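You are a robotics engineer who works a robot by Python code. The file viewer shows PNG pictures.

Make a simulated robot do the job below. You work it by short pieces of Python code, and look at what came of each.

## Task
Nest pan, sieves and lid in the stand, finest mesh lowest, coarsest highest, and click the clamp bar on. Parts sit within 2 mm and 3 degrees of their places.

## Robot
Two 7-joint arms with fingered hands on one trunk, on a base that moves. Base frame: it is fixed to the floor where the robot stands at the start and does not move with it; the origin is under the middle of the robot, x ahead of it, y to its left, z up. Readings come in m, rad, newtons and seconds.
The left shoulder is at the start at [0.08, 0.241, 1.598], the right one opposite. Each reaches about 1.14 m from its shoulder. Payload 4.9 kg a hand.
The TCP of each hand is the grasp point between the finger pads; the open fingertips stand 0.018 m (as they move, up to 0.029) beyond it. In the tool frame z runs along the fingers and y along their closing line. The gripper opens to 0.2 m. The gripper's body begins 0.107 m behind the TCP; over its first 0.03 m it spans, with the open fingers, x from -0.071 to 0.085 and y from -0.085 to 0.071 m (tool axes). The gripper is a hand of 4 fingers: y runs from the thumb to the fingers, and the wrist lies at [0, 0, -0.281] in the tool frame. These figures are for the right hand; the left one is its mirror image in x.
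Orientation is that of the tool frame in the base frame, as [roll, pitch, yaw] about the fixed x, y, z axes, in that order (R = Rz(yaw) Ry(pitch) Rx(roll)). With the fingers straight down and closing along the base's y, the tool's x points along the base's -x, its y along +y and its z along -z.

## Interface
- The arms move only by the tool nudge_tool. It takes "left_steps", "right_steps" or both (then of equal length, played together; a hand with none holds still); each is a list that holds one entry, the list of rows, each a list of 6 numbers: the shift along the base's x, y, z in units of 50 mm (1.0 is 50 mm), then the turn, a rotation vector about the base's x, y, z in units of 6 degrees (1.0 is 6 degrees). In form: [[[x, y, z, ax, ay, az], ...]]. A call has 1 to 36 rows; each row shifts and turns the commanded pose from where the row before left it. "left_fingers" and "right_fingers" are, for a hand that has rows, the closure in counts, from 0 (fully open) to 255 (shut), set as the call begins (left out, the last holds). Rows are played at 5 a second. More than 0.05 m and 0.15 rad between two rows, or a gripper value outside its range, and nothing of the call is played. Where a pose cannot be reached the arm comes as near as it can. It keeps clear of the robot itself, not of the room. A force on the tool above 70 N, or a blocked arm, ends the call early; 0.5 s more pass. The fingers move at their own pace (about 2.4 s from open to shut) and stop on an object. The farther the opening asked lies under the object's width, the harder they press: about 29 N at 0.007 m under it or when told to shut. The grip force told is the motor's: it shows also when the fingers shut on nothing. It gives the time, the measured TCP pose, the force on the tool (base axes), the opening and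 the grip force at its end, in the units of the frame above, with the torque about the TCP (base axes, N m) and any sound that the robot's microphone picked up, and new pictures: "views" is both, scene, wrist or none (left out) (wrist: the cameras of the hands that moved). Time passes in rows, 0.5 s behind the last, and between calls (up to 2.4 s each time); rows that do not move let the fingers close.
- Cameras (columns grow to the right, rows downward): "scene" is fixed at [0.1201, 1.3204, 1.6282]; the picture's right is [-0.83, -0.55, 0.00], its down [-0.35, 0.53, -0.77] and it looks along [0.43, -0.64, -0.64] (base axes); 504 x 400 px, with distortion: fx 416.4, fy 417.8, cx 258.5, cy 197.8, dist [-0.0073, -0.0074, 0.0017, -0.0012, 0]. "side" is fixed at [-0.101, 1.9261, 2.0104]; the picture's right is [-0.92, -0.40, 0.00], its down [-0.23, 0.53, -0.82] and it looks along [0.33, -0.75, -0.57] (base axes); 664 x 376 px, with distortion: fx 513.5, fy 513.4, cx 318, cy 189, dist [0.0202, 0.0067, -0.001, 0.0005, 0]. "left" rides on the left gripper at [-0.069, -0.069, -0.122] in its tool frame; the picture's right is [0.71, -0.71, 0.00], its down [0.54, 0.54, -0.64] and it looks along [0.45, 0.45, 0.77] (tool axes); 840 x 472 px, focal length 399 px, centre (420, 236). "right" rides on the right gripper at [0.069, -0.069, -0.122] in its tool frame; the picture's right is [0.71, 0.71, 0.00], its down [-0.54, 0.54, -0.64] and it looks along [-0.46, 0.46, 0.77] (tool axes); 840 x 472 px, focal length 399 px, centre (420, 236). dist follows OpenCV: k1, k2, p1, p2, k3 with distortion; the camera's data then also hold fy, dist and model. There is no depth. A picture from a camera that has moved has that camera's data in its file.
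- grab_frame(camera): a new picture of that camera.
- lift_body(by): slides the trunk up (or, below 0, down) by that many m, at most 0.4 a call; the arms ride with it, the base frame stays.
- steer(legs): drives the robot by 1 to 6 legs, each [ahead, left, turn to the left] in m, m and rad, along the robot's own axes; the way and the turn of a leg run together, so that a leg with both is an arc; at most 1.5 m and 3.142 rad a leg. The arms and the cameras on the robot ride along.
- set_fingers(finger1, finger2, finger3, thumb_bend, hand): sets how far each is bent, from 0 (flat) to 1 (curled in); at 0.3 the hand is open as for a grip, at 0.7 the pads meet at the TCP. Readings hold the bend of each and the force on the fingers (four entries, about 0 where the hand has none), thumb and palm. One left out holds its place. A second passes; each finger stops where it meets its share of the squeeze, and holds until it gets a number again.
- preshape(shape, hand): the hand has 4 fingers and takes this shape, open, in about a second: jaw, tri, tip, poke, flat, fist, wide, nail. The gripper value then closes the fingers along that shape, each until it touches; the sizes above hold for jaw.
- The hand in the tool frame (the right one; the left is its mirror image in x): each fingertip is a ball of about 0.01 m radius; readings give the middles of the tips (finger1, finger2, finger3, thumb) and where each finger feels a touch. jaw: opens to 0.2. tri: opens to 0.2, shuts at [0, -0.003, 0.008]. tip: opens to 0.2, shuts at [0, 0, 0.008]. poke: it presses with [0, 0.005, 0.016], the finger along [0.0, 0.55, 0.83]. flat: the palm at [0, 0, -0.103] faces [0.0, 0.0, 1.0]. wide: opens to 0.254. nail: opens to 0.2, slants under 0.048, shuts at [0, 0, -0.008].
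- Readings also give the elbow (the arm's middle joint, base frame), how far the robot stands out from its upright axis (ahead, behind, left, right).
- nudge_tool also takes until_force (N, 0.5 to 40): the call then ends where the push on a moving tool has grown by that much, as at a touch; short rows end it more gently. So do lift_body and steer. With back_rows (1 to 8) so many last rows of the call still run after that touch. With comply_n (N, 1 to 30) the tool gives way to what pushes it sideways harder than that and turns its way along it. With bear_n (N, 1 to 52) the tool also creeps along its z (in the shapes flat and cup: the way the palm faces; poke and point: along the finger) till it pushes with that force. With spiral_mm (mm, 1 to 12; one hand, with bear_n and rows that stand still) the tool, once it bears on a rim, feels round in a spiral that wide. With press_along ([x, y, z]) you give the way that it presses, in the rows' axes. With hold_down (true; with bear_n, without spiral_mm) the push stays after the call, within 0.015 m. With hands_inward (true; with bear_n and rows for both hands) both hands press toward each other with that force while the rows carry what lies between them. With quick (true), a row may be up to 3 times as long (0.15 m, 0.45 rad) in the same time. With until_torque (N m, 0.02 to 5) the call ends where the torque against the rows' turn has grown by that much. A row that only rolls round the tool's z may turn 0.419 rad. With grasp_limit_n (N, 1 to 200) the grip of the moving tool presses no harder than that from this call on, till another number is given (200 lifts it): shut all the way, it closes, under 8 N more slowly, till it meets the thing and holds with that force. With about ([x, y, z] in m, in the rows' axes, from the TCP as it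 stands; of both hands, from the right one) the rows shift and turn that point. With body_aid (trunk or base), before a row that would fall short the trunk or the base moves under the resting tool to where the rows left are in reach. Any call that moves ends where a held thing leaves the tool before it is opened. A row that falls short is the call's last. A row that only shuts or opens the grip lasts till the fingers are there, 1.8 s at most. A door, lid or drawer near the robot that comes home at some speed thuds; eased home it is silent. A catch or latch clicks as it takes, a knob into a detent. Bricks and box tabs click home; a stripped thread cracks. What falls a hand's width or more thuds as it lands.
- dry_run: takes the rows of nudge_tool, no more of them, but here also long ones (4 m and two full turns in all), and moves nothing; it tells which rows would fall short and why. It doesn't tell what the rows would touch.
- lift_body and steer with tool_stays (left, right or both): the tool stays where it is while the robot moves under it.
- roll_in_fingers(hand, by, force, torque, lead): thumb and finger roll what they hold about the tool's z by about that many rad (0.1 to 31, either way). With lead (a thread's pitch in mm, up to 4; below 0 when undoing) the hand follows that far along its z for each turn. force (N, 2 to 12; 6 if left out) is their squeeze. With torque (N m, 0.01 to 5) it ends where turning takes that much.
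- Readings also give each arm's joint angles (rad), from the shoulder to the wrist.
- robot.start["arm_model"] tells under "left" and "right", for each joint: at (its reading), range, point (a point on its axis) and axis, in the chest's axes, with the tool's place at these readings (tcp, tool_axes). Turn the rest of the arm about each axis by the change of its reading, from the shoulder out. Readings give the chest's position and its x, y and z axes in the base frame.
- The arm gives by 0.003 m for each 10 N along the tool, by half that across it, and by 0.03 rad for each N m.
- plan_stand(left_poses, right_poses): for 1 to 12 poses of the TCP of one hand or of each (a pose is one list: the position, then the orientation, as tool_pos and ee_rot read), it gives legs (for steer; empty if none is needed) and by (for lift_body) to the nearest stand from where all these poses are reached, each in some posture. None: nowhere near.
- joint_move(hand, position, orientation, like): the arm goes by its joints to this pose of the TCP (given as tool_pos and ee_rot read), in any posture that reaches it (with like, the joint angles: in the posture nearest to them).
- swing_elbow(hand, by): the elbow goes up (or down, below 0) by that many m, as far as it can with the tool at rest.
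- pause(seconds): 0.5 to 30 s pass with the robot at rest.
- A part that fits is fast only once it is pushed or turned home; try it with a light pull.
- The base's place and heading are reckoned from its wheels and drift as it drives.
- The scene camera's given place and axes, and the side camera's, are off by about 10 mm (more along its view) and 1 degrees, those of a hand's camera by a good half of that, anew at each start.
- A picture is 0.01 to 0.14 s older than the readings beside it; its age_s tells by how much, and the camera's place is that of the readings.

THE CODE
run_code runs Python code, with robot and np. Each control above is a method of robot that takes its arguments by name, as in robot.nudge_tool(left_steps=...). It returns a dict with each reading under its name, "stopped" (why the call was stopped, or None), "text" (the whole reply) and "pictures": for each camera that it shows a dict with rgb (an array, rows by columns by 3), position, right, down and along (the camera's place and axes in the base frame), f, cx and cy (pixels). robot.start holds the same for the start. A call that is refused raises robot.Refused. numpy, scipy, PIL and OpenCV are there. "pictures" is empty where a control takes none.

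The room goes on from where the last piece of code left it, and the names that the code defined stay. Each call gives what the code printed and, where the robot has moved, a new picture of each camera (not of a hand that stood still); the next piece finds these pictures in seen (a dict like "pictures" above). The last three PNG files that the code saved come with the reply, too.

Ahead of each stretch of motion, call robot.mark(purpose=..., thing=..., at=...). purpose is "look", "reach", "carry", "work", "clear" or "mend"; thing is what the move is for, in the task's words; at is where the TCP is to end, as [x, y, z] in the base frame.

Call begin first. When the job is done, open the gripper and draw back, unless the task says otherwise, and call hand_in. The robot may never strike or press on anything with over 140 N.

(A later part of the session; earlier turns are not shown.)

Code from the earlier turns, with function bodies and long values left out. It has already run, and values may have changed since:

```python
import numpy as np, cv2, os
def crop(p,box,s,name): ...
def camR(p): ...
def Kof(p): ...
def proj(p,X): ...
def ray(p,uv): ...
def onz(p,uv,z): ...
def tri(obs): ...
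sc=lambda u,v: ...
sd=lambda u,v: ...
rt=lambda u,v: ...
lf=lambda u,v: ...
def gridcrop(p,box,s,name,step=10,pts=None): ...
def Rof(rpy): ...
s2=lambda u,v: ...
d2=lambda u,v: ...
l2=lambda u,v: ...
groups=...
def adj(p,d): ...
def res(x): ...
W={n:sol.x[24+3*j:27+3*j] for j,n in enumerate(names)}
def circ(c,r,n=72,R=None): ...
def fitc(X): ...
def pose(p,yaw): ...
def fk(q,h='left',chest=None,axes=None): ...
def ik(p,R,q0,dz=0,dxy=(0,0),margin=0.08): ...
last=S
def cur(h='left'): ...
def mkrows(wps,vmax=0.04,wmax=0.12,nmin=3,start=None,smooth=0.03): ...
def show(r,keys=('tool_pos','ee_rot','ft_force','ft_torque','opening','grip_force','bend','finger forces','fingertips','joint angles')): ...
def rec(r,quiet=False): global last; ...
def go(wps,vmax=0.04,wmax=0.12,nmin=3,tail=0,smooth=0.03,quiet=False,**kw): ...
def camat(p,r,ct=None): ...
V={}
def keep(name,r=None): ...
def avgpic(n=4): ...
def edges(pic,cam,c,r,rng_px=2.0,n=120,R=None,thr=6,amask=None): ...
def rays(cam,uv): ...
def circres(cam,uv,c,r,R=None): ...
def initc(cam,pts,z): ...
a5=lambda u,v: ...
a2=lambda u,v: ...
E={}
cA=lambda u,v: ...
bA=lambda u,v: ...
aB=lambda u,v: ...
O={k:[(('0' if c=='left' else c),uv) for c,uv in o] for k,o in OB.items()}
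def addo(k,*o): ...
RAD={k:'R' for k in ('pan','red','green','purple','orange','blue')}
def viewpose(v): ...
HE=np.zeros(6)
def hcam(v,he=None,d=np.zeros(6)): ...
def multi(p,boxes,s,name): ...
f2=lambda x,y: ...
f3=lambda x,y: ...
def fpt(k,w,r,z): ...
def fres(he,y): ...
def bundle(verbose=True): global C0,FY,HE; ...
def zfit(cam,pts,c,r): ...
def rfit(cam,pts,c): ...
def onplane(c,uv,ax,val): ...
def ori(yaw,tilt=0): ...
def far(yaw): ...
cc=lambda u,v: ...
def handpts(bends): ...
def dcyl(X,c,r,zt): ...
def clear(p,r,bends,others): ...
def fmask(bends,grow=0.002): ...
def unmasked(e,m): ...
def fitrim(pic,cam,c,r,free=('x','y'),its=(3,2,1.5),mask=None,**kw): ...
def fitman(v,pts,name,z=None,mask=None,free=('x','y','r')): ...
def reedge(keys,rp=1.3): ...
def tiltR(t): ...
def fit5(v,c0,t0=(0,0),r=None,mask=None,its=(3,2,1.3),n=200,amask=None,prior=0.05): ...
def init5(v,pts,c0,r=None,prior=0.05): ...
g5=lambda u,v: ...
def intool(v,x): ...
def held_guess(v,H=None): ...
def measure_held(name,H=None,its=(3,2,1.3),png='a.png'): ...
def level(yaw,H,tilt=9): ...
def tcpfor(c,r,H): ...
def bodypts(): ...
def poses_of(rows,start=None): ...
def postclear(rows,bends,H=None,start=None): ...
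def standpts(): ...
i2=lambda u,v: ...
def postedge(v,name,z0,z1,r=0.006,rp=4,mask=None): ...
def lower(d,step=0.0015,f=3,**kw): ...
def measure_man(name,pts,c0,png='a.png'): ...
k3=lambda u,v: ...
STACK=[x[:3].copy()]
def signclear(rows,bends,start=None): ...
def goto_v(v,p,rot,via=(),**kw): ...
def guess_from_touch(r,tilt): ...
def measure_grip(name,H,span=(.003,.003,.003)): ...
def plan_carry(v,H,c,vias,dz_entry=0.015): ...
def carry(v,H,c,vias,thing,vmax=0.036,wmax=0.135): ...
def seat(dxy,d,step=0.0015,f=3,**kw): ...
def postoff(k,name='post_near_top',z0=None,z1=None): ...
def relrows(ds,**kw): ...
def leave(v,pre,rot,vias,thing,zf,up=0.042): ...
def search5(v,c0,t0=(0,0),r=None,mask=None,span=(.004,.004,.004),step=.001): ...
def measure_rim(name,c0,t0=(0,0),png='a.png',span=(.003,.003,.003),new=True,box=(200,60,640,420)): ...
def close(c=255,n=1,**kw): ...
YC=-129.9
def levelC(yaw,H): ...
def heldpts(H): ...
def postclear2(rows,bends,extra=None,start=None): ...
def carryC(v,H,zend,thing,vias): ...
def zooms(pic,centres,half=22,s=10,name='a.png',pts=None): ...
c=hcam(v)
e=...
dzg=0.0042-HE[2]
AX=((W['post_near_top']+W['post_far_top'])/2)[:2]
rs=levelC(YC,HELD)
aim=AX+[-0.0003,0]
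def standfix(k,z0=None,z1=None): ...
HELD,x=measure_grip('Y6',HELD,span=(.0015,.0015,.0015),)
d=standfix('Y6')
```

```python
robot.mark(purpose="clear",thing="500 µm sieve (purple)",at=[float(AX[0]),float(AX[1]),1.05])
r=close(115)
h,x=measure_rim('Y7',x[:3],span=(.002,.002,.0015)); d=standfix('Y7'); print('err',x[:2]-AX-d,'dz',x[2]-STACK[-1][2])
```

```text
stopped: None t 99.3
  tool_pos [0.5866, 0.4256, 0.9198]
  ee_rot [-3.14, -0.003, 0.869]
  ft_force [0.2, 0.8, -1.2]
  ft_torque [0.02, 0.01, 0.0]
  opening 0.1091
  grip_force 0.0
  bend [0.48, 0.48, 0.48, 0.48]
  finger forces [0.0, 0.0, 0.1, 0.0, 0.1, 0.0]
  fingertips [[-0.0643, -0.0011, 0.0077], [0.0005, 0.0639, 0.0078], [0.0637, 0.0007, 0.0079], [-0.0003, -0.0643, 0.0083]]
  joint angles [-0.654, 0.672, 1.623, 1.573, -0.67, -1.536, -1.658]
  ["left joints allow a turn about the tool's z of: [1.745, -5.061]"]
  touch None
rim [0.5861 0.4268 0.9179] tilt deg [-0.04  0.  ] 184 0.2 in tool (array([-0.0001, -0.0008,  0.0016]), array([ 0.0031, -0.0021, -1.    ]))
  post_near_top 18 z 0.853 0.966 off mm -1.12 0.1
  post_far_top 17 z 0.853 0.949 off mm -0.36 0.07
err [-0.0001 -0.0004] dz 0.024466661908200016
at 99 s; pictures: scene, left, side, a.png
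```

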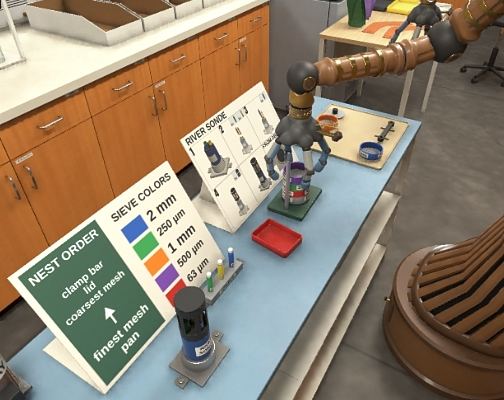

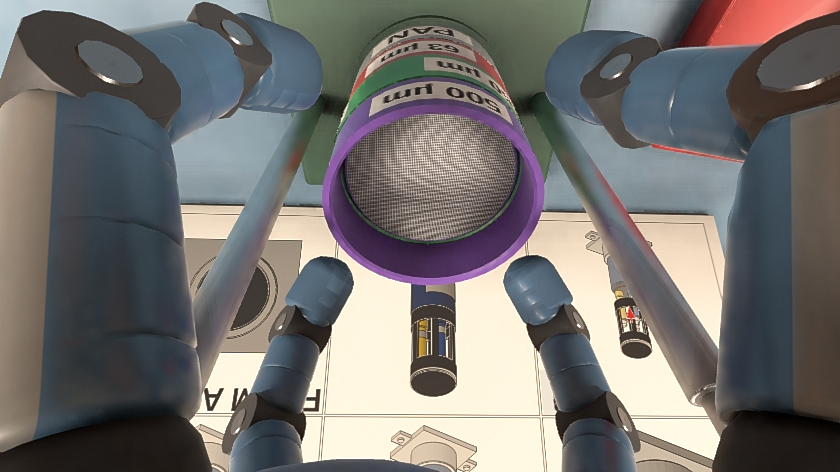

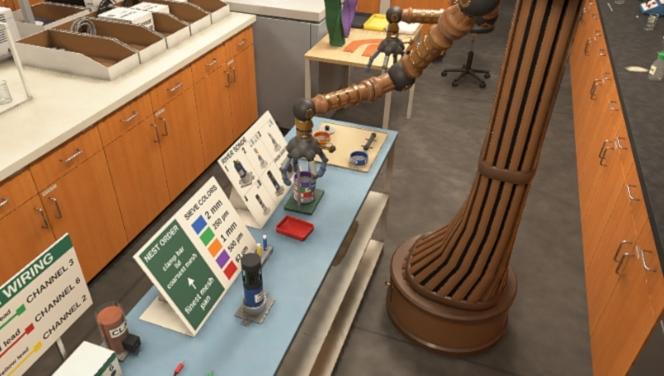

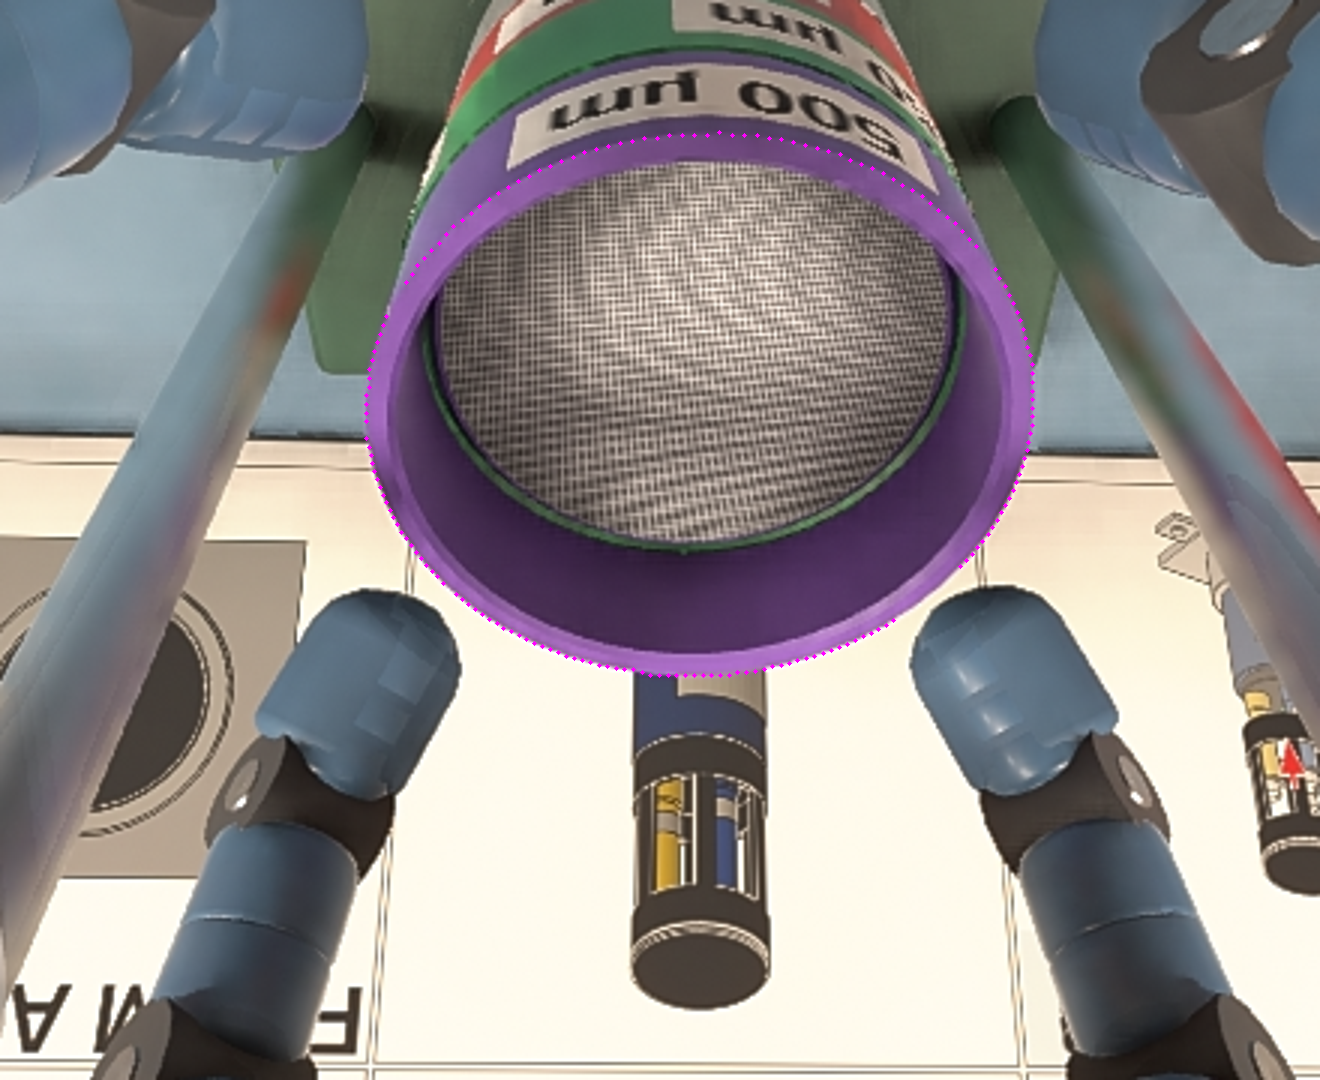

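```python
STACK.append(x[:3].copy())
def leaveC(v,pre,rot,thing,zf,extra_down=0.04,**kw):
    st=viewpose(v); p=st[0]
    wp=[(np.r_[p[:2],1.052],None),((p[0]+0.005,0.29,1.05),None),(pre+[0,0.02,0.035],rot),(pre,rot)]
    rows=mkrows(wp,0.04,0.12,start=st,smooth=0.016)
    pc=postclear2(rows,last['left_bend'],start=st); sg=signclear(rows,last['left_bend'],start=st); print(len(rows),pc,sg)
    t=robot.dry_run(left_steps=[rows+[[0,0,-extra_down/0.05,0,0,0]]])['text']; print(t)
    assert pc[0]>0.004 and sg[0]>0.015 and 'every row is in reach' in t and len(rows)<=35
    robot.mark(purpose="reach",thing=thing,at=[float(pre[0]),float(pre[1]),zf])
    return rec(robot.nudge_tool(left_steps=[rows+[[0.]*6]],**kw))
pre=np.r_[W['orange'][:2],0.872]
r=leaveC(V['Y7'],pre,ori(YC),"1 mm sieve (orange)",0.836)
if not r['stopped']:
    h,x=measure_rim('Z1',W['orange']); print(x[:3]-W['orange'])
```

```text
19 (0.0066, 'post_near_top', array([0.587, 0.426, 0.919]), array([ 0.05 , -0.05 , -0.103,  0.   ])) (np.float64(0.0789), array([0.587, 0.426, 0.919]), array([0.   , 0.062, 0.013, 0.012]))
every row is in reach
left fingertips at the last pose, as now bent (base frame): [[0.666, -0.09, 0.824], [0.757, -0.081, 0.824], [0.748, 0.009, 0.824], [0.658, 0.001, 0.824]]
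stopped: None t 104.3
  tool_pos [0.7073, -0.0407, 0.8712]
  ee_rot [-3.138, -0.001, 0.879]
  ft_force [0.0, 0.7, 0.5]
  ft_torque [0.01, -0.01, -0.02]
  opening 0.1104
  grip_force 0.1
  bend [0.48, 0.48, 0.48, 0.48]
  finger forces [0.2, 0.0, 0.0, 0.1, 0.0, 0.0]
  fingertips [[-0.0643, -0.0011, 0.0077], [-0.0006, 0.0643, 0.0085], [0.0648, -0.0004, 0.0077], [-0.0001, -0.0648, 0.0079]]
  joint angles [-0.925, 0.887, 1.466, 0.876, -0.962, -1.218, -0.716]
  ["left joints allow a turn about the tool's z of: [2.443, -3.665]"]
rim [ 0.7082 -0.0407  0.8337] tilt deg [-0.09  0.09] 188 0.2 in tool (array([0.0002, 0.0015, 0.0374]), array([ 0.0036, -0.003 , -1.    ]))
[ 0.      0.     -0.0002]
at 104 s; pictures: scene, left, side, a.png
```

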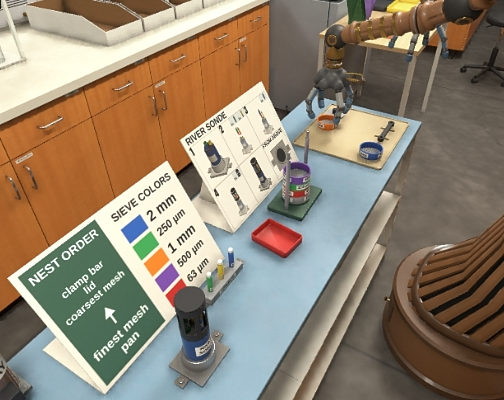

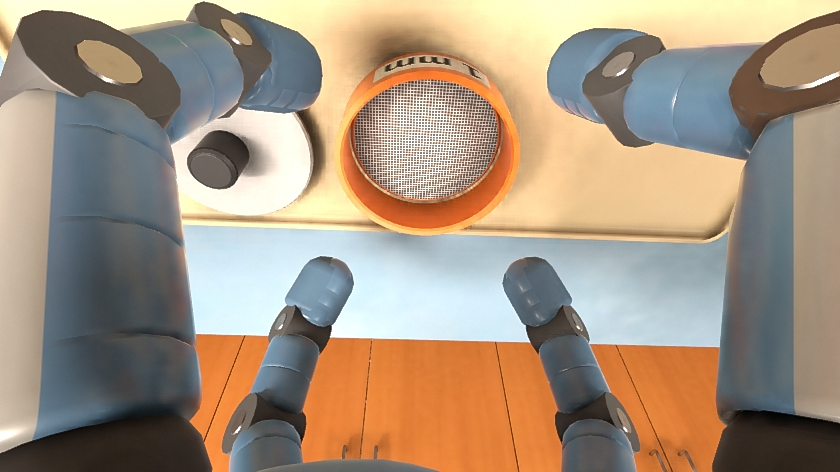

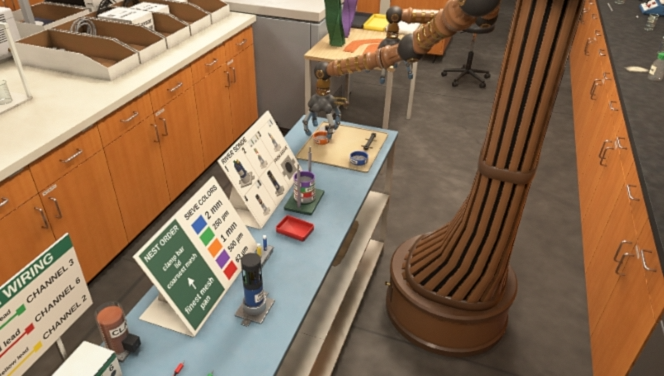

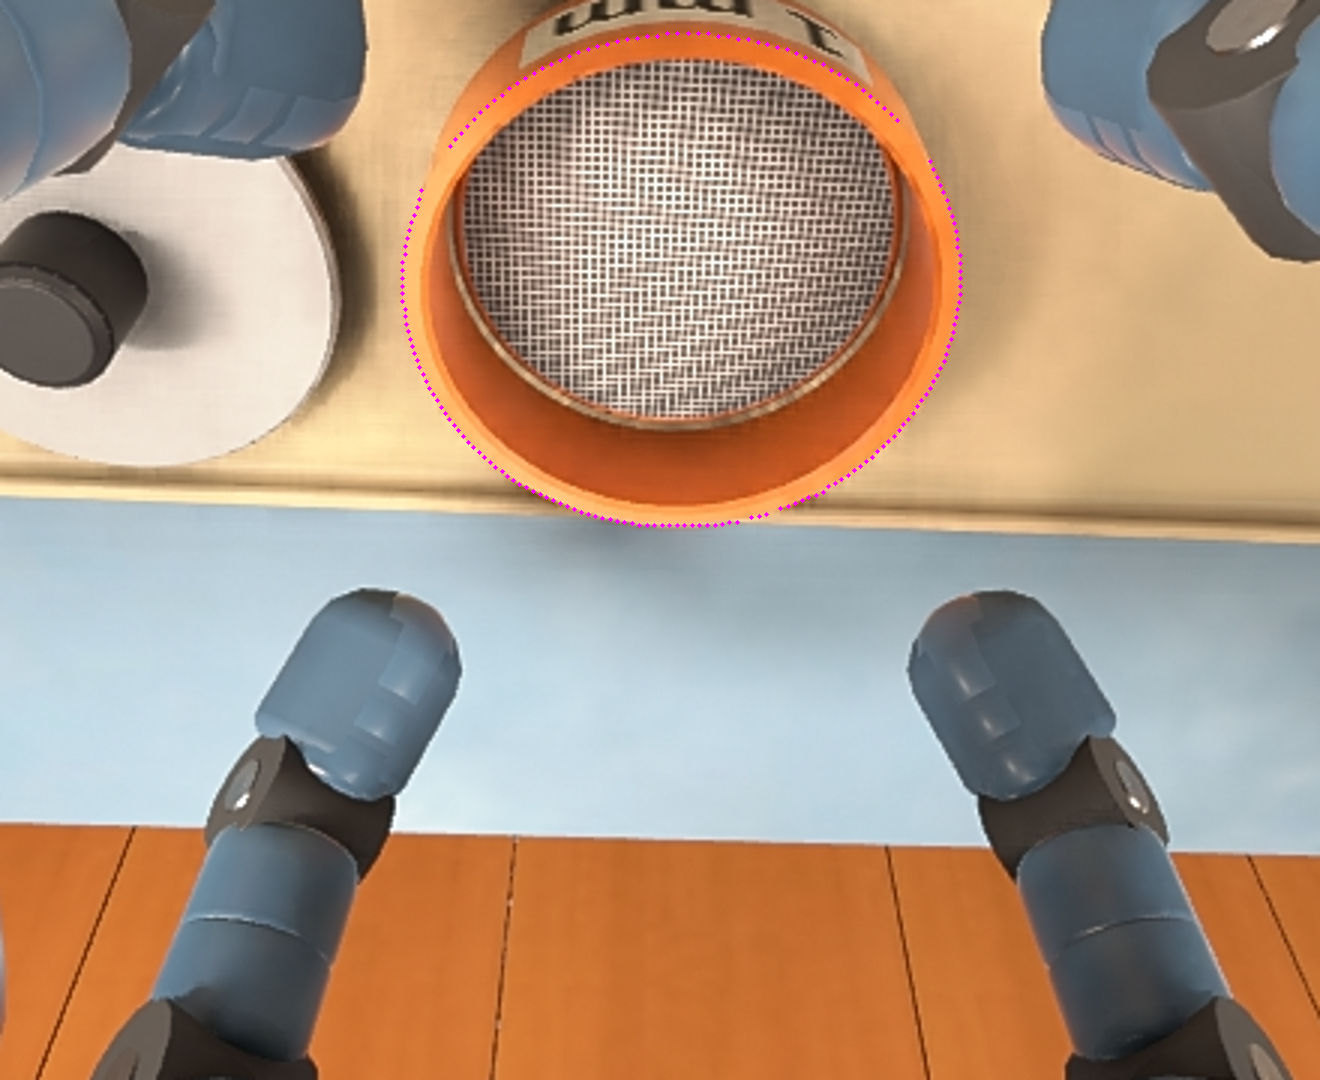

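```python
r=goto_v(V['Z1'],x[:3]+[0,0,0.001],ori(YC),vmax=0.012,tail=0)
h,x=measure_rim('Z2',x[:3],png=None)
if np.abs(h[0][:2]).max()<0.003 and h[0][2]<0.004:
    r=close(175,grasp_limit_n=8)
    HELD,x=measure_grip('Z3',h,span=(.002,.002,.002))
```

```text
stopped: None t 105.7
  tool_pos [0.7084, -0.0409, 0.835]
  ee_rot [3.14, -0.001, 0.87]
  ft_force [-0.3, 0.0, 0.5]
  ft_torque [0.0, 0.01, 0.01]
  opening 0.1104
  grip_force 0.1
  bend [0.48, 0.48, 0.48, 0.48]
  finger forces [0.0, 0.1, 0.1, 0.0, 0.0, 0.1]
  fingertips [[-0.0643, -0.0011, 0.0077], [-0.0006, 0.0643, 0.0085], [0.0648, -0.0004, 0.0077], [-0.0001, -0.0648, 0.0079]]
  joint angles [-0.838, 0.874, 1.454, 0.712, -0.998, -1.126, -0.665]
  ["left joints allow a turn about the tool's z of: [2.443, -3.665]"]
  touch None
rim [ 0.7084 -0.0411  0.8336] tilt deg [-0.1  -0.14] 179 0.17 in tool (array([-0.0004,  0.0001,  0.0011]), array([ 0.0002, -0.0005, -1.    ]))
stopped: None t 107.1
  tool_pos [0.7084, -0.0413, 0.8352]
  ee_rot [3.14, 0.001, 0.87]
  ft_force [1.0, -0.2, -0.5]
  ft_torque [0.0, -0.01, 0.02]
  opening 0.0799
  grip_force 8.2
  bend [0.55, 0.55, 0.55, 0.54]
  finger forces [6.4, 6.2, 6.3, 0.0, 5.8, 0.0]
  fingertips [[-0.0482, 0.0003, 0.0069], [0.0004, 0.0481, 0.007], [0.0479, -0.0004, 0.0072], [0.0003, -0.0481, 0.0077]]
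  joint angles [-0.84, 0.874, 1.456, 0.716, -0.997, -1.126, -0.667]
  ["left joints allow a turn about the tool's z of: [2.443, -3.665]"]
  touch [[-0.0411, -0.0013, 0.0067], [-0.0013, 0.0408, 0.0071], [0.0409, 0.0013, 0.0071], [0.001, -0.0416, 0.0072]]
rim [ 0.7083 -0.0411  0.8345] tilt deg [-0.09 -0.24] 144 0.19 in tool (array([-0.0002, -0.0002,  0.0003]), array([-0.0023, -0.001 , -1.    ]))
at 107 s; pictures: scene, left, side, a.png
```

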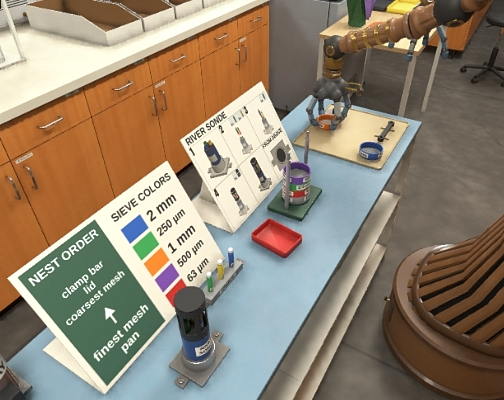

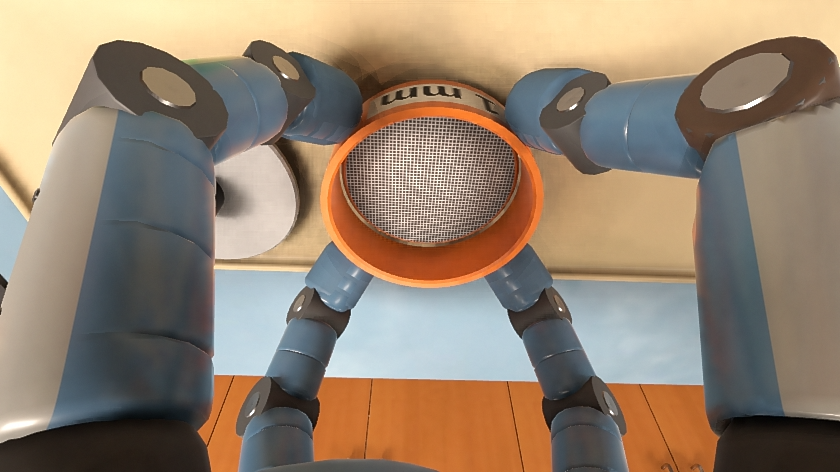

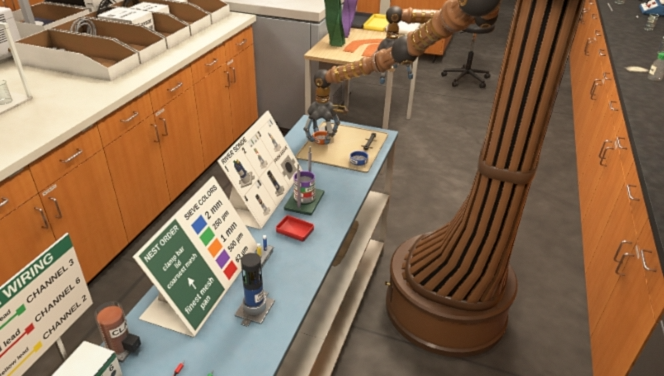

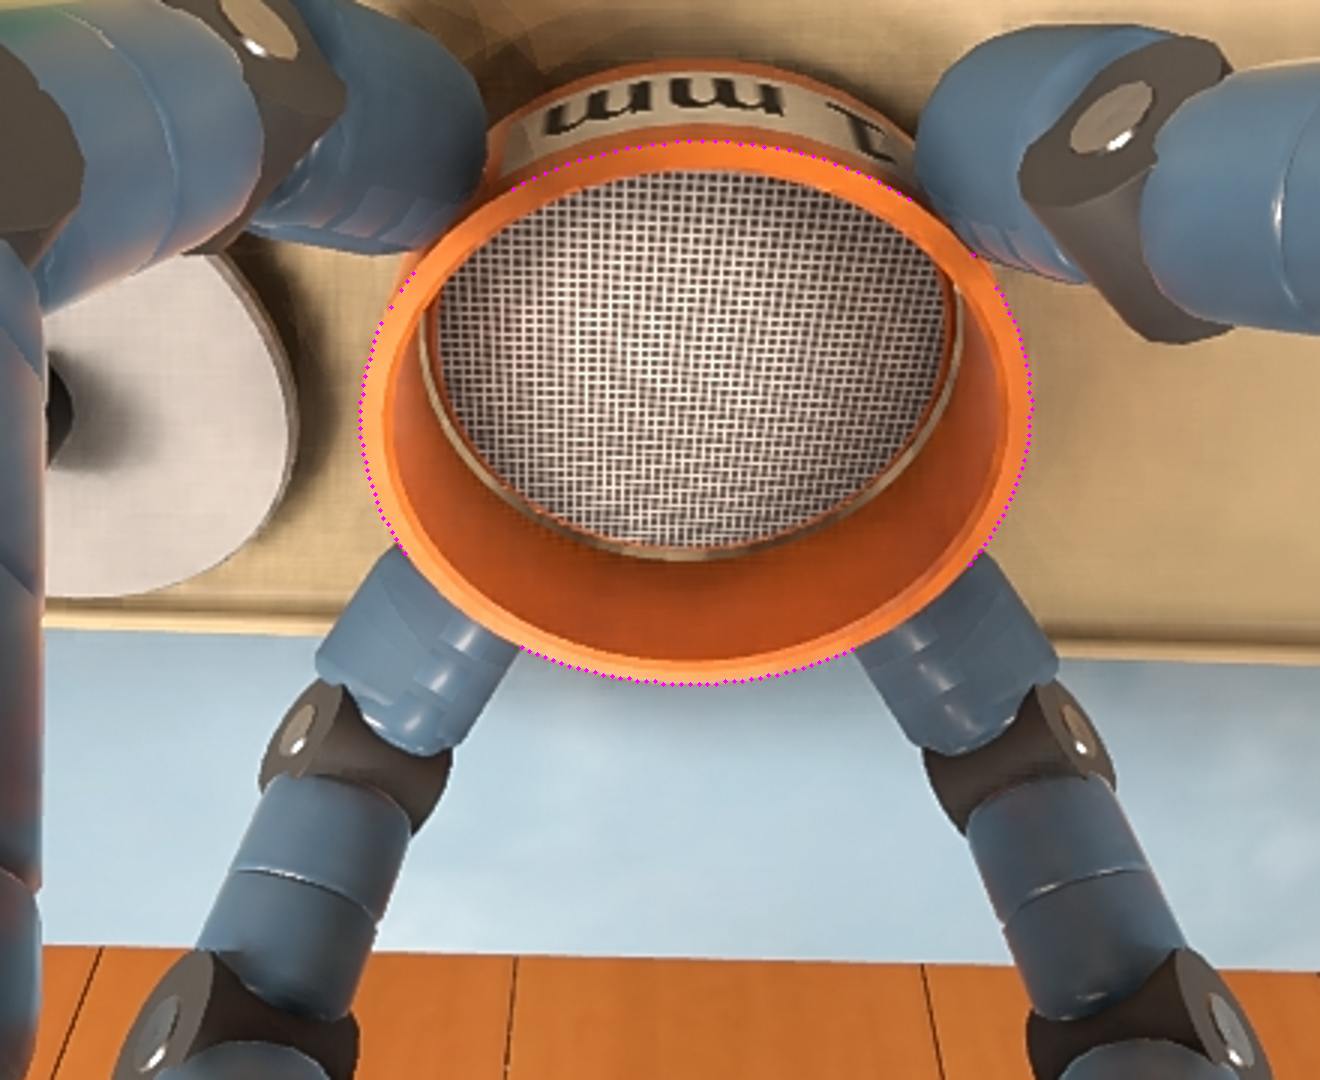

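```python
p,r0=viewpose(V['Z3'])
r=carryC(V['Z3'],HELD,0.958,"1 mm sieve (orange)",[(p+[0,0,0.06],None)])
if not r['stopped']:
    HELD,x=measure_grip('Z4',HELD,span=(.001,.001,.001)); d=standfix('Z4'); err=x[:2]-AX-d; print('err',err)
```

```text
22 (0.0142, 'post_far_top', array([0.586, 0.425, 1.047]), array([-0.029,  0.029,  0.028,  0.   ])) (np.float64(0.1037), array([0.646, 0.122, 0.98 ]), array([ 0.064,  0.   , -0.009,  0.014]))
every row is in reach
left fingertips at the last pose, as now bent (base frame): [[0.555, 0.391, 0.952], [0.623, 0.397, 0.952], [0.617, 0.464, 0.952], [0.549, 0.458, 0.952]]
stopped: None t 111.9
  tool_pos [0.5853, 0.4271, 0.9605]
  ee_rot [-3.137, 0.001, 0.878]
  ft_force [-1.2, 0.0, -1.5]
  ft_torque [0.0, 0.0, -0.02]
  opening 0.0797
  grip_force 8.3
  bend [0.55, 0.55, 0.55, 0.54]
  finger forces [5.6, 5.9, 6.1, 0.1, 5.9, 0.0]
  fingertips [[-0.0482, 0.0003, 0.0069], [0.0004, 0.0481, 0.007], [0.0479, -0.0004, 0.0072], [0.0003, -0.0481, 0.0077]]
  joint angles [-0.661, 0.689, 1.592, 1.655, -0.691, -1.621, -1.672]
  ["left joints allow a turn about the tool's z of: [1.745, -5.061]"]
  touch [[-0.0414, -0.0009, 0.0071], [-0.0017, 0.0411, 0.0073], [0.0404, 0.0016, 0.0067], [0.001, -0.0406, 0.0071]]
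rim [0.5853 0.4271 0.9589] tilt deg [0.26 0.06] 143 0.22 in tool (array([ 0.0001, -0.0001,  0.0006]), array([-0.003 , -0.0008, -1.    ]))
  post_near_top 14 z 0.921 0.998 off mm -1.2 0.19
  post_far_top 7 z 0.932 0.966 off mm -0.86 0.13
err [-0.0006  0.0003]
at 112 s; pictures: scene, left, side, a.png
```

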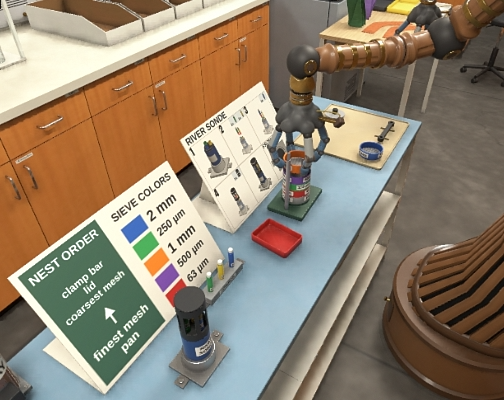

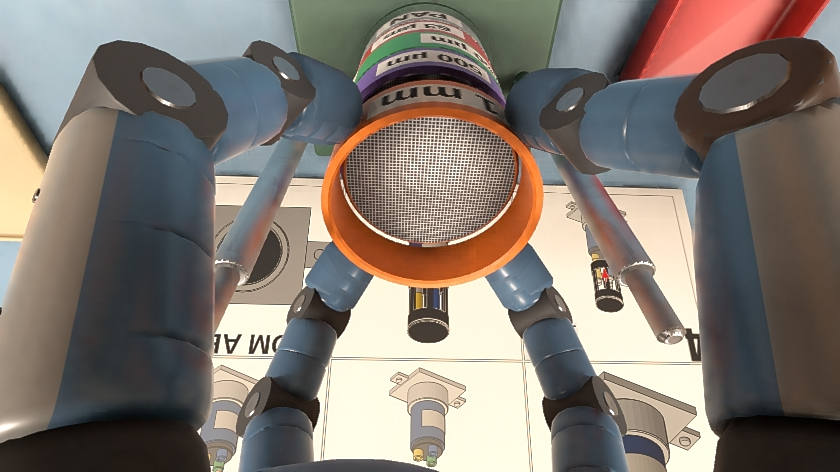

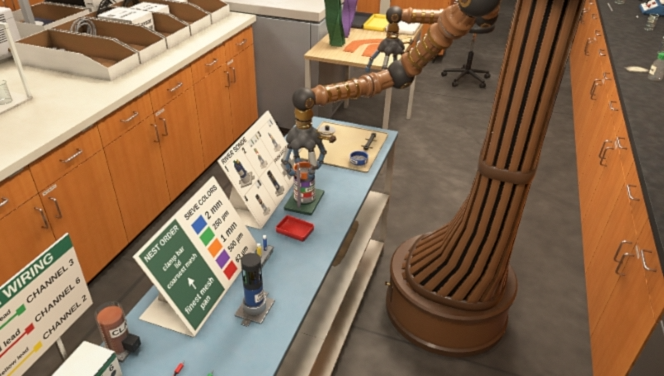

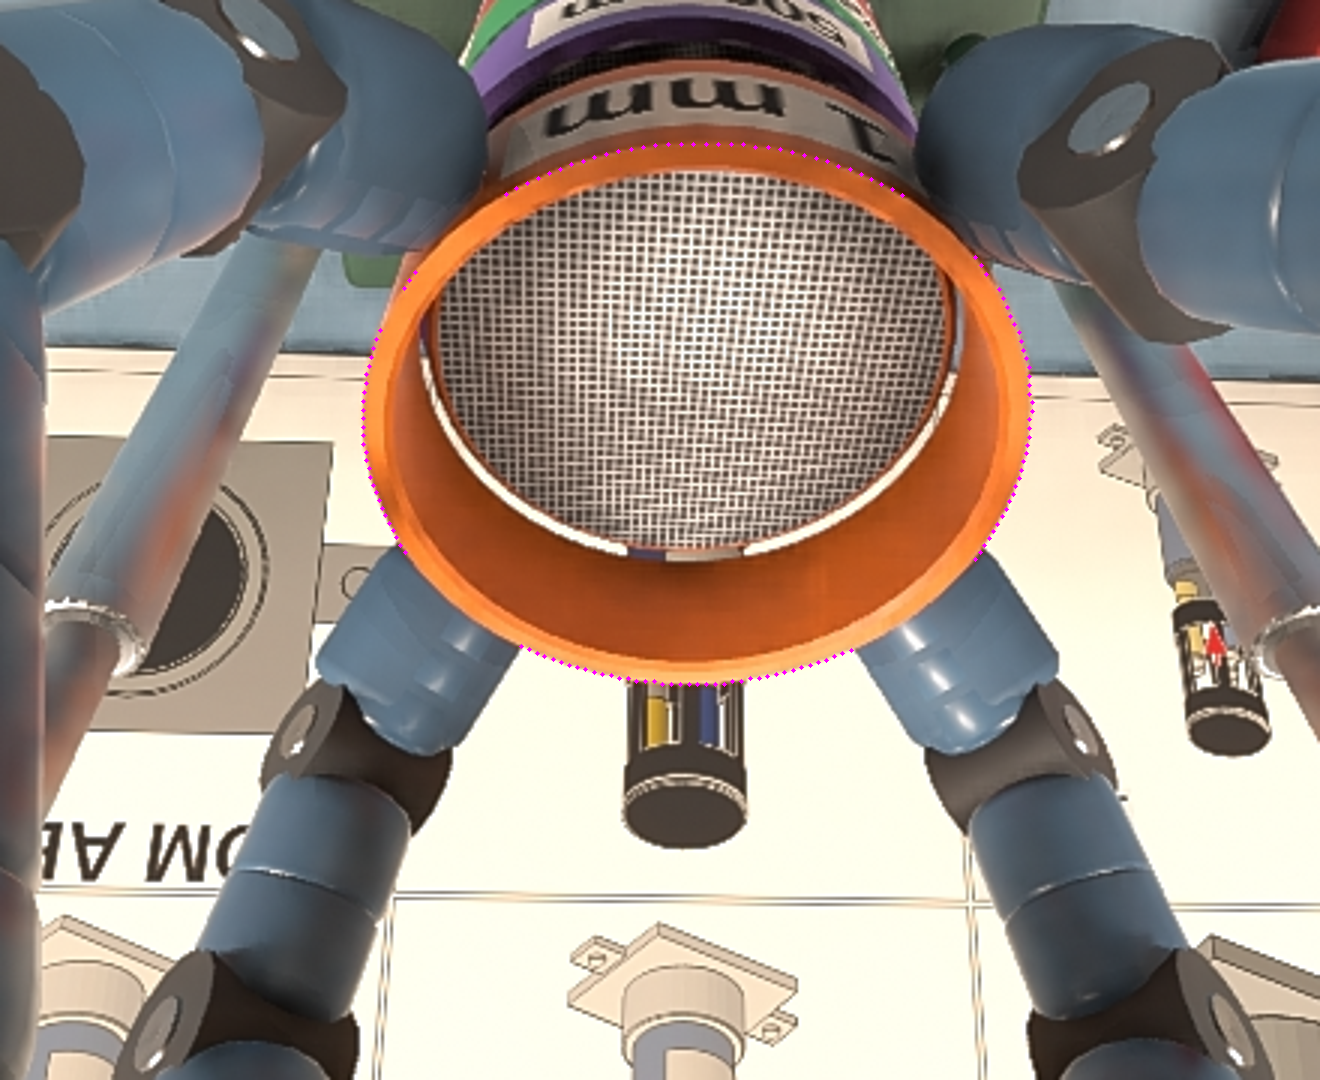

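```python
r=seat([0.0004,-0.0005],0.022,step=0.0018)
HELD,x=measure_grip('Z5',HELD,span=(.0015,.0015,.0015)); d=standfix('Z5'); err=x[:2]-AX-d; dz=x[2]-STACK[-1][2]; print('err',err,'dz',dz)
if r['stopped'] and abs(dz-0.024)<0.0015 and np.linalg.norm(err)<0.001 and np.abs(x[3:]).max()<0.012:
    robot.mark(purpose="clear",thing="1 mm sieve (orange)",at=[float(AX[0]),float(AX[1]),1.05])
    r=close(115)
    h,x=measure_rim('Z6',x[:3],span=(.002,.002,.0015)); d=standfix('Z6'); print('err',x[:2]-AX-d,'dz',x[2]-STACK[-1][2])
```

```text
stopped: stopped in row 13 (left hand): the force on the tool changed by as much as was asked; the commanded pose now lies on the row's line, as far along as the tool got t 115.1
  tool_pos [0.5859, 0.4284, 0.9408]
  ee_rot [-3.137, 0.001, 0.88]
  ft_force [0.6, -0.6, 2.3]
  ft_torque [-0.02, 0.03, -0.01]
  opening 0.0758
  grip_force 7.8
  bend [0.55, 0.55, 0.55, 0.55]
  finger forces [6.0, 5.6, 5.9, 0.0, 4.7, 0.0]
  fingertips [[-0.046, -0.0003, 0.0088], [0.0005, 0.0472, 0.0066], [0.0476, -0.0001, 0.0067], [-0.0001, -0.0454, 0.0082]]
  joint angles [-0.656, 0.681, 1.606, 1.616, -0.682, -1.583, -1.662]
  ["left joints allow a turn about the tool's z of: [1.745, -5.061]", "stopped in row 13 (left hand): the force on the tool changed by as much as was asked; the commanded pose now lies on the row's line, as far along as the tool got"]
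  touch [[-0.0397, -0.0009, 0.0077], [-0.0011, 0.042, 0.0079], [0.0407, 0.0009, 0.0067], [0.0012, -0.0407, 0.0087]]
rim [0.5848 0.4287 0.9401] tilt deg [-0.02 -0.08] 138 0.19 in tool (array([ 0.0001, -0.0003,  0.0003]), array([-0.0008, -0.0065, -1.    ]))
  post_near_top 5 z 0.921 0.961 off mm 0.2 0.06
  post_far_top 6 z 0.91 0.938 off mm -0.14 0.09
err [-0.0003  0.0008] dz 0.02222287324531791
at 115 s; pictures: scene, left, side, a.png
```

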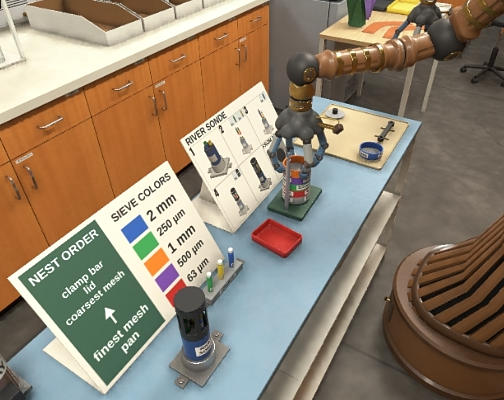

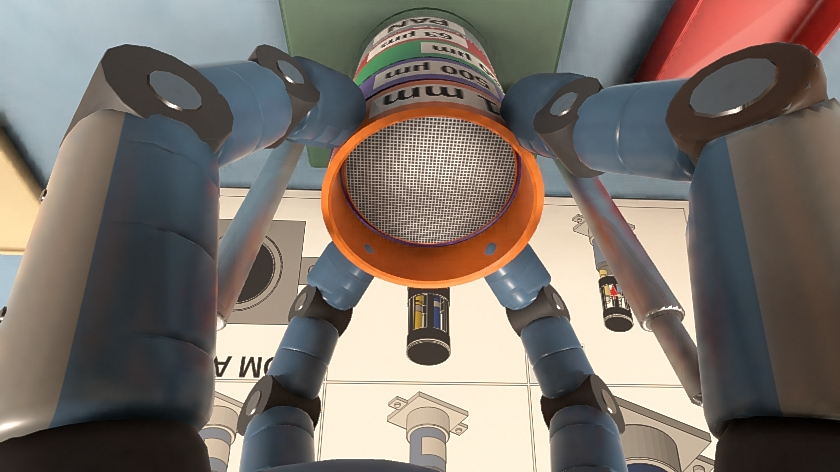

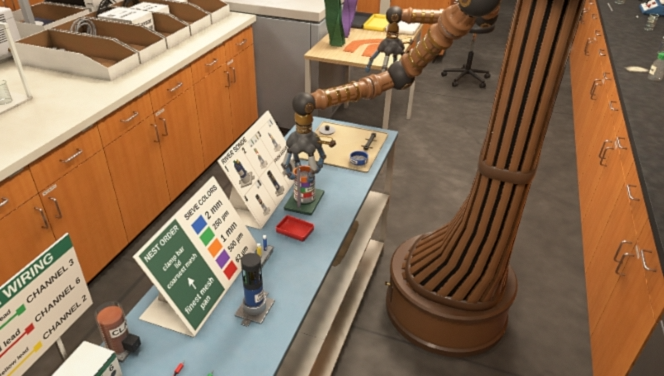

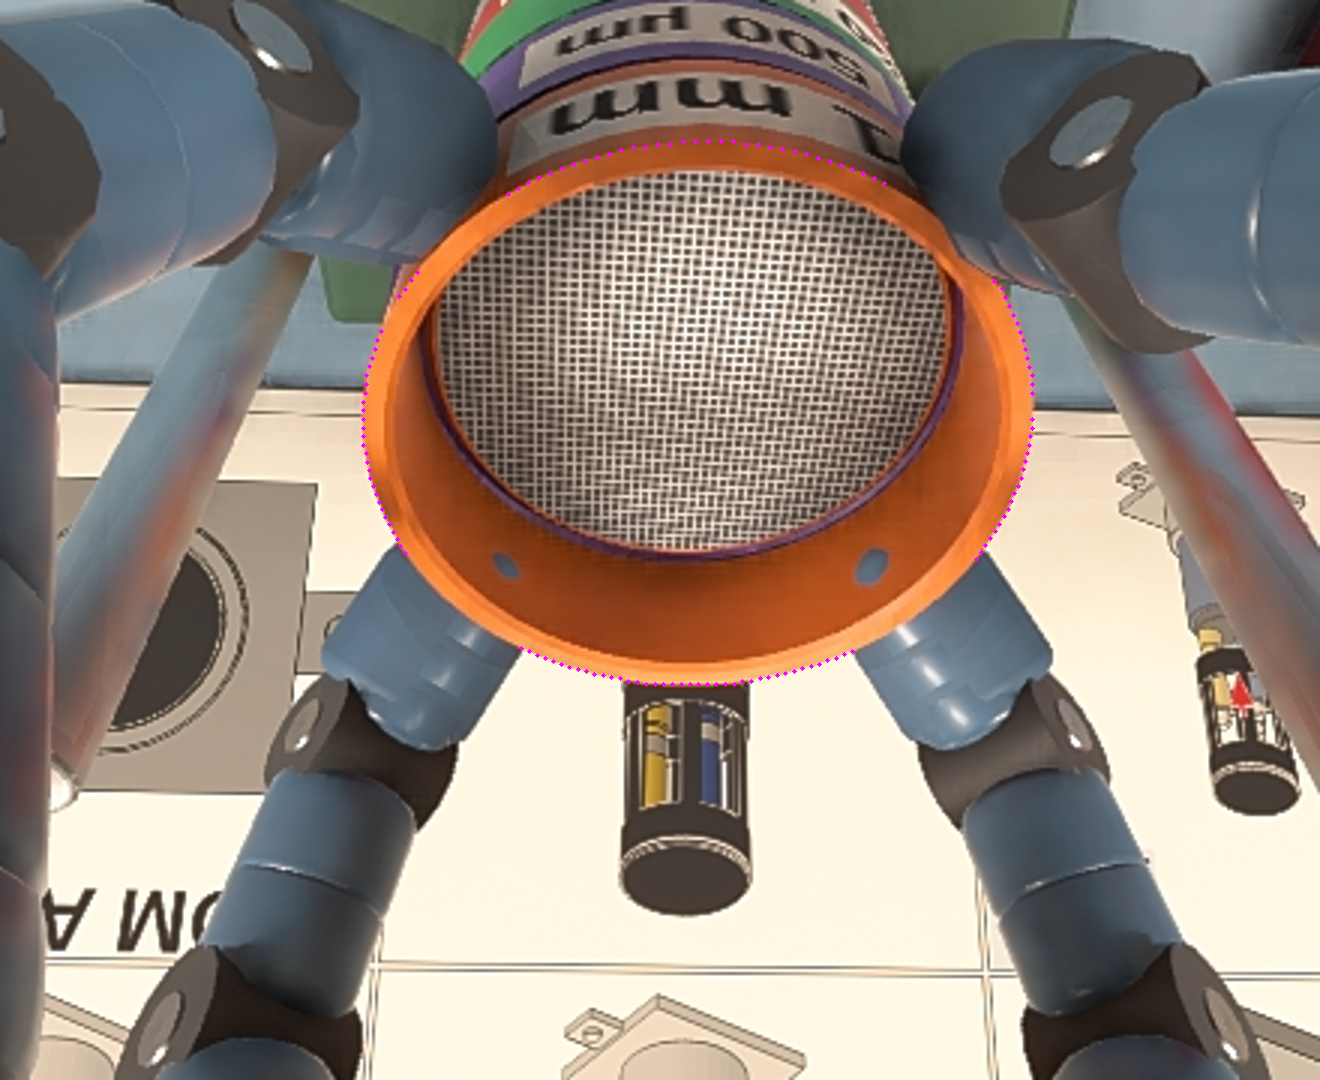

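```python
robot.mark(purpose="clear",thing="1 mm sieve (orange)",at=[float(AX[0]),float(AX[1]),1.05])
r=close(115)
h,x=measure_rim('Z6',x[:3],span=(.002,.002,.0015)); d=standfix('Z6'); print('err',x[:2]-AX-d,'dz',x[2]-STACK[-1][2])
```

```text
stopped: None t 117.0
  tool_pos [0.585, 0.4282, 0.9415]
  ee_rot [-3.137, 0.001, 0.88]
  ft_force [1.2, 0.3, 0.4]
  ft_torque [0.04, -0.02, 0.01]
  opening 0.1102
  grip_force 0.1
  bend [0.48, 0.48, 0.48, 0.48]
  finger forces [0.0, 0.1, 0.1, 0.0, 0.0, 0.1]
  fingertips [[-0.0637, -0.0003, 0.0083], [0.0, 0.0635, 0.0075], [0.064, 0.0003, 0.008], [-0.0001, -0.0652, 0.0081]]
  joint angles [-0.654, 0.681, 1.606, 1.613, -0.681, -1.581, -1.662]
  ["left joints allow a turn about the tool's z of: [1.745, -5.061]"]
  touch None
rim [0.5856 0.4285 0.9419] tilt deg [ 0.06 -0.14] 175 0.2 in tool (array([-0.0001, -0.0005, -0.0007]), array([-0.0009, -0.0052, -1.    ]))
  post_near_top 16 z 0.865 0.961 off mm -0.51 0.06
  post_far_top 15 z 0.87 0.961 off mm 0.14 0.07
err [-0.0004  0.0006] dz 0.02401973080439812
at 117 s; pictures: scene, left, side, a.png
```

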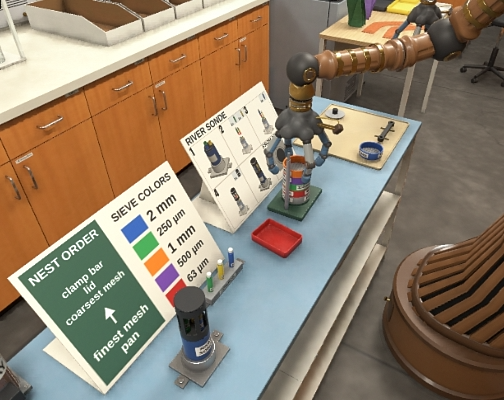

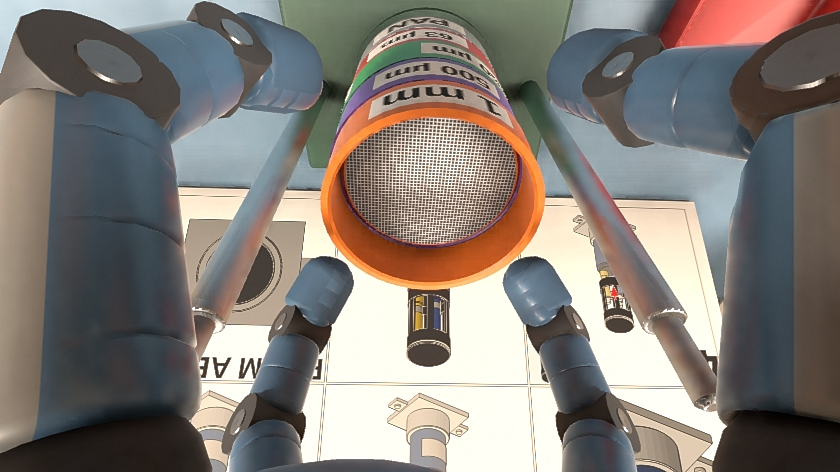

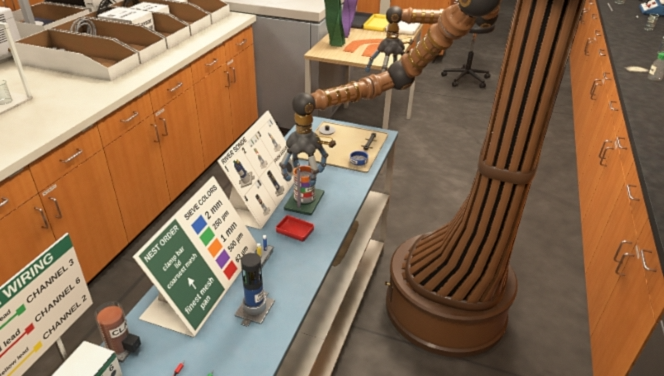

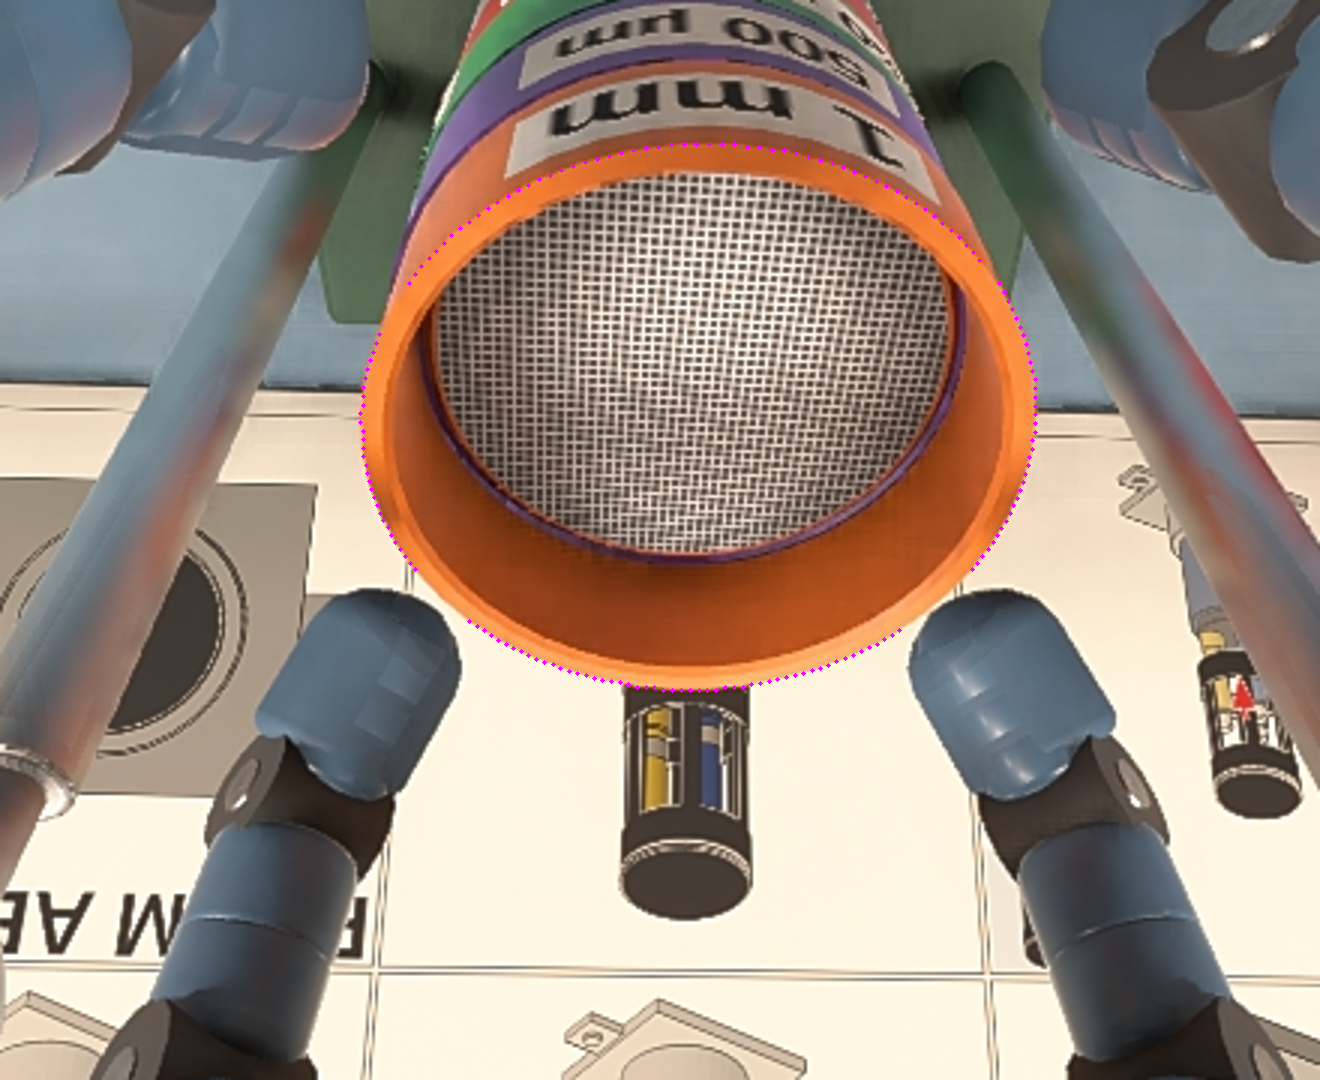

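```python
STACK.append(x[:3].copy())
pre=np.r_[W['blue'][:2],0.872]
print(clear(np.r_[pre[:2],0.835],ori(YC),[.48]*4,['bar']))
r=leaveC(V['Z6'],pre,ori(YC),"2 mm sieve (blue)",0.835)
if not r['stopped']:
    h,x=measure_rim('B1',W['blue']); print(x[:3]-W['blue'])
```

```text
{'bar': np.float64(0.04421062801695247)}
17 (0.0264, 'post_far_top', array([0.589, 0.302, 1.048]), array([0.062, 0.   , 0.013, 0.012])) (np.float64(0.0904), array([0.586, 0.428, 0.941]), array([0.   , 0.062, 0.013, 0.012]))
every row is in reach
left fingertips at the last pose, as now bent (base frame): [[0.447, 0.011, 0.823], [0.537, 0.019, 0.823], [0.529, 0.109, 0.823], [0.438, 0.102, 0.823]]
stopped: None t 121.0
  tool_pos [0.4884, 0.0603, 0.8708]
  ee_rot [-3.141, 0.006, 0.872]
  ft_force [0.1, -0.1, -0.1]
  ft_torque [0.0, -0.01, 0.01]
  opening 0.1103
  grip_force 0.0
  bend [0.48, 0.48, 0.48, 0.48]
  finger forces [0.0, 0.1, 0.0, 0.0, 0.0, 0.0]
  fingertips [[-0.0637, -0.0003, 0.0083], [0.0, 0.0635, 0.0075], [0.064, 0.0003, 0.008], [-0.0001, -0.0652, 0.0081]]
  joint angles [-1.58, 0.813, 2.033, 1.703, -0.726, -1.342, -1.117]
  ["left joints allow a turn about the tool's z of: [2.269, -4.712]"]
rim [0.4876 0.0617 0.8333] tilt deg [-0.12 -0.19] 197 0.18 in tool (array([ 0.0009, -0.0014,  0.0374]), array([-0.0054, -0.0043, -1.    ]))
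[ 0.0002  0.0008 -0.0006]
at 121 s; pictures: scene, left, side, a.png
```

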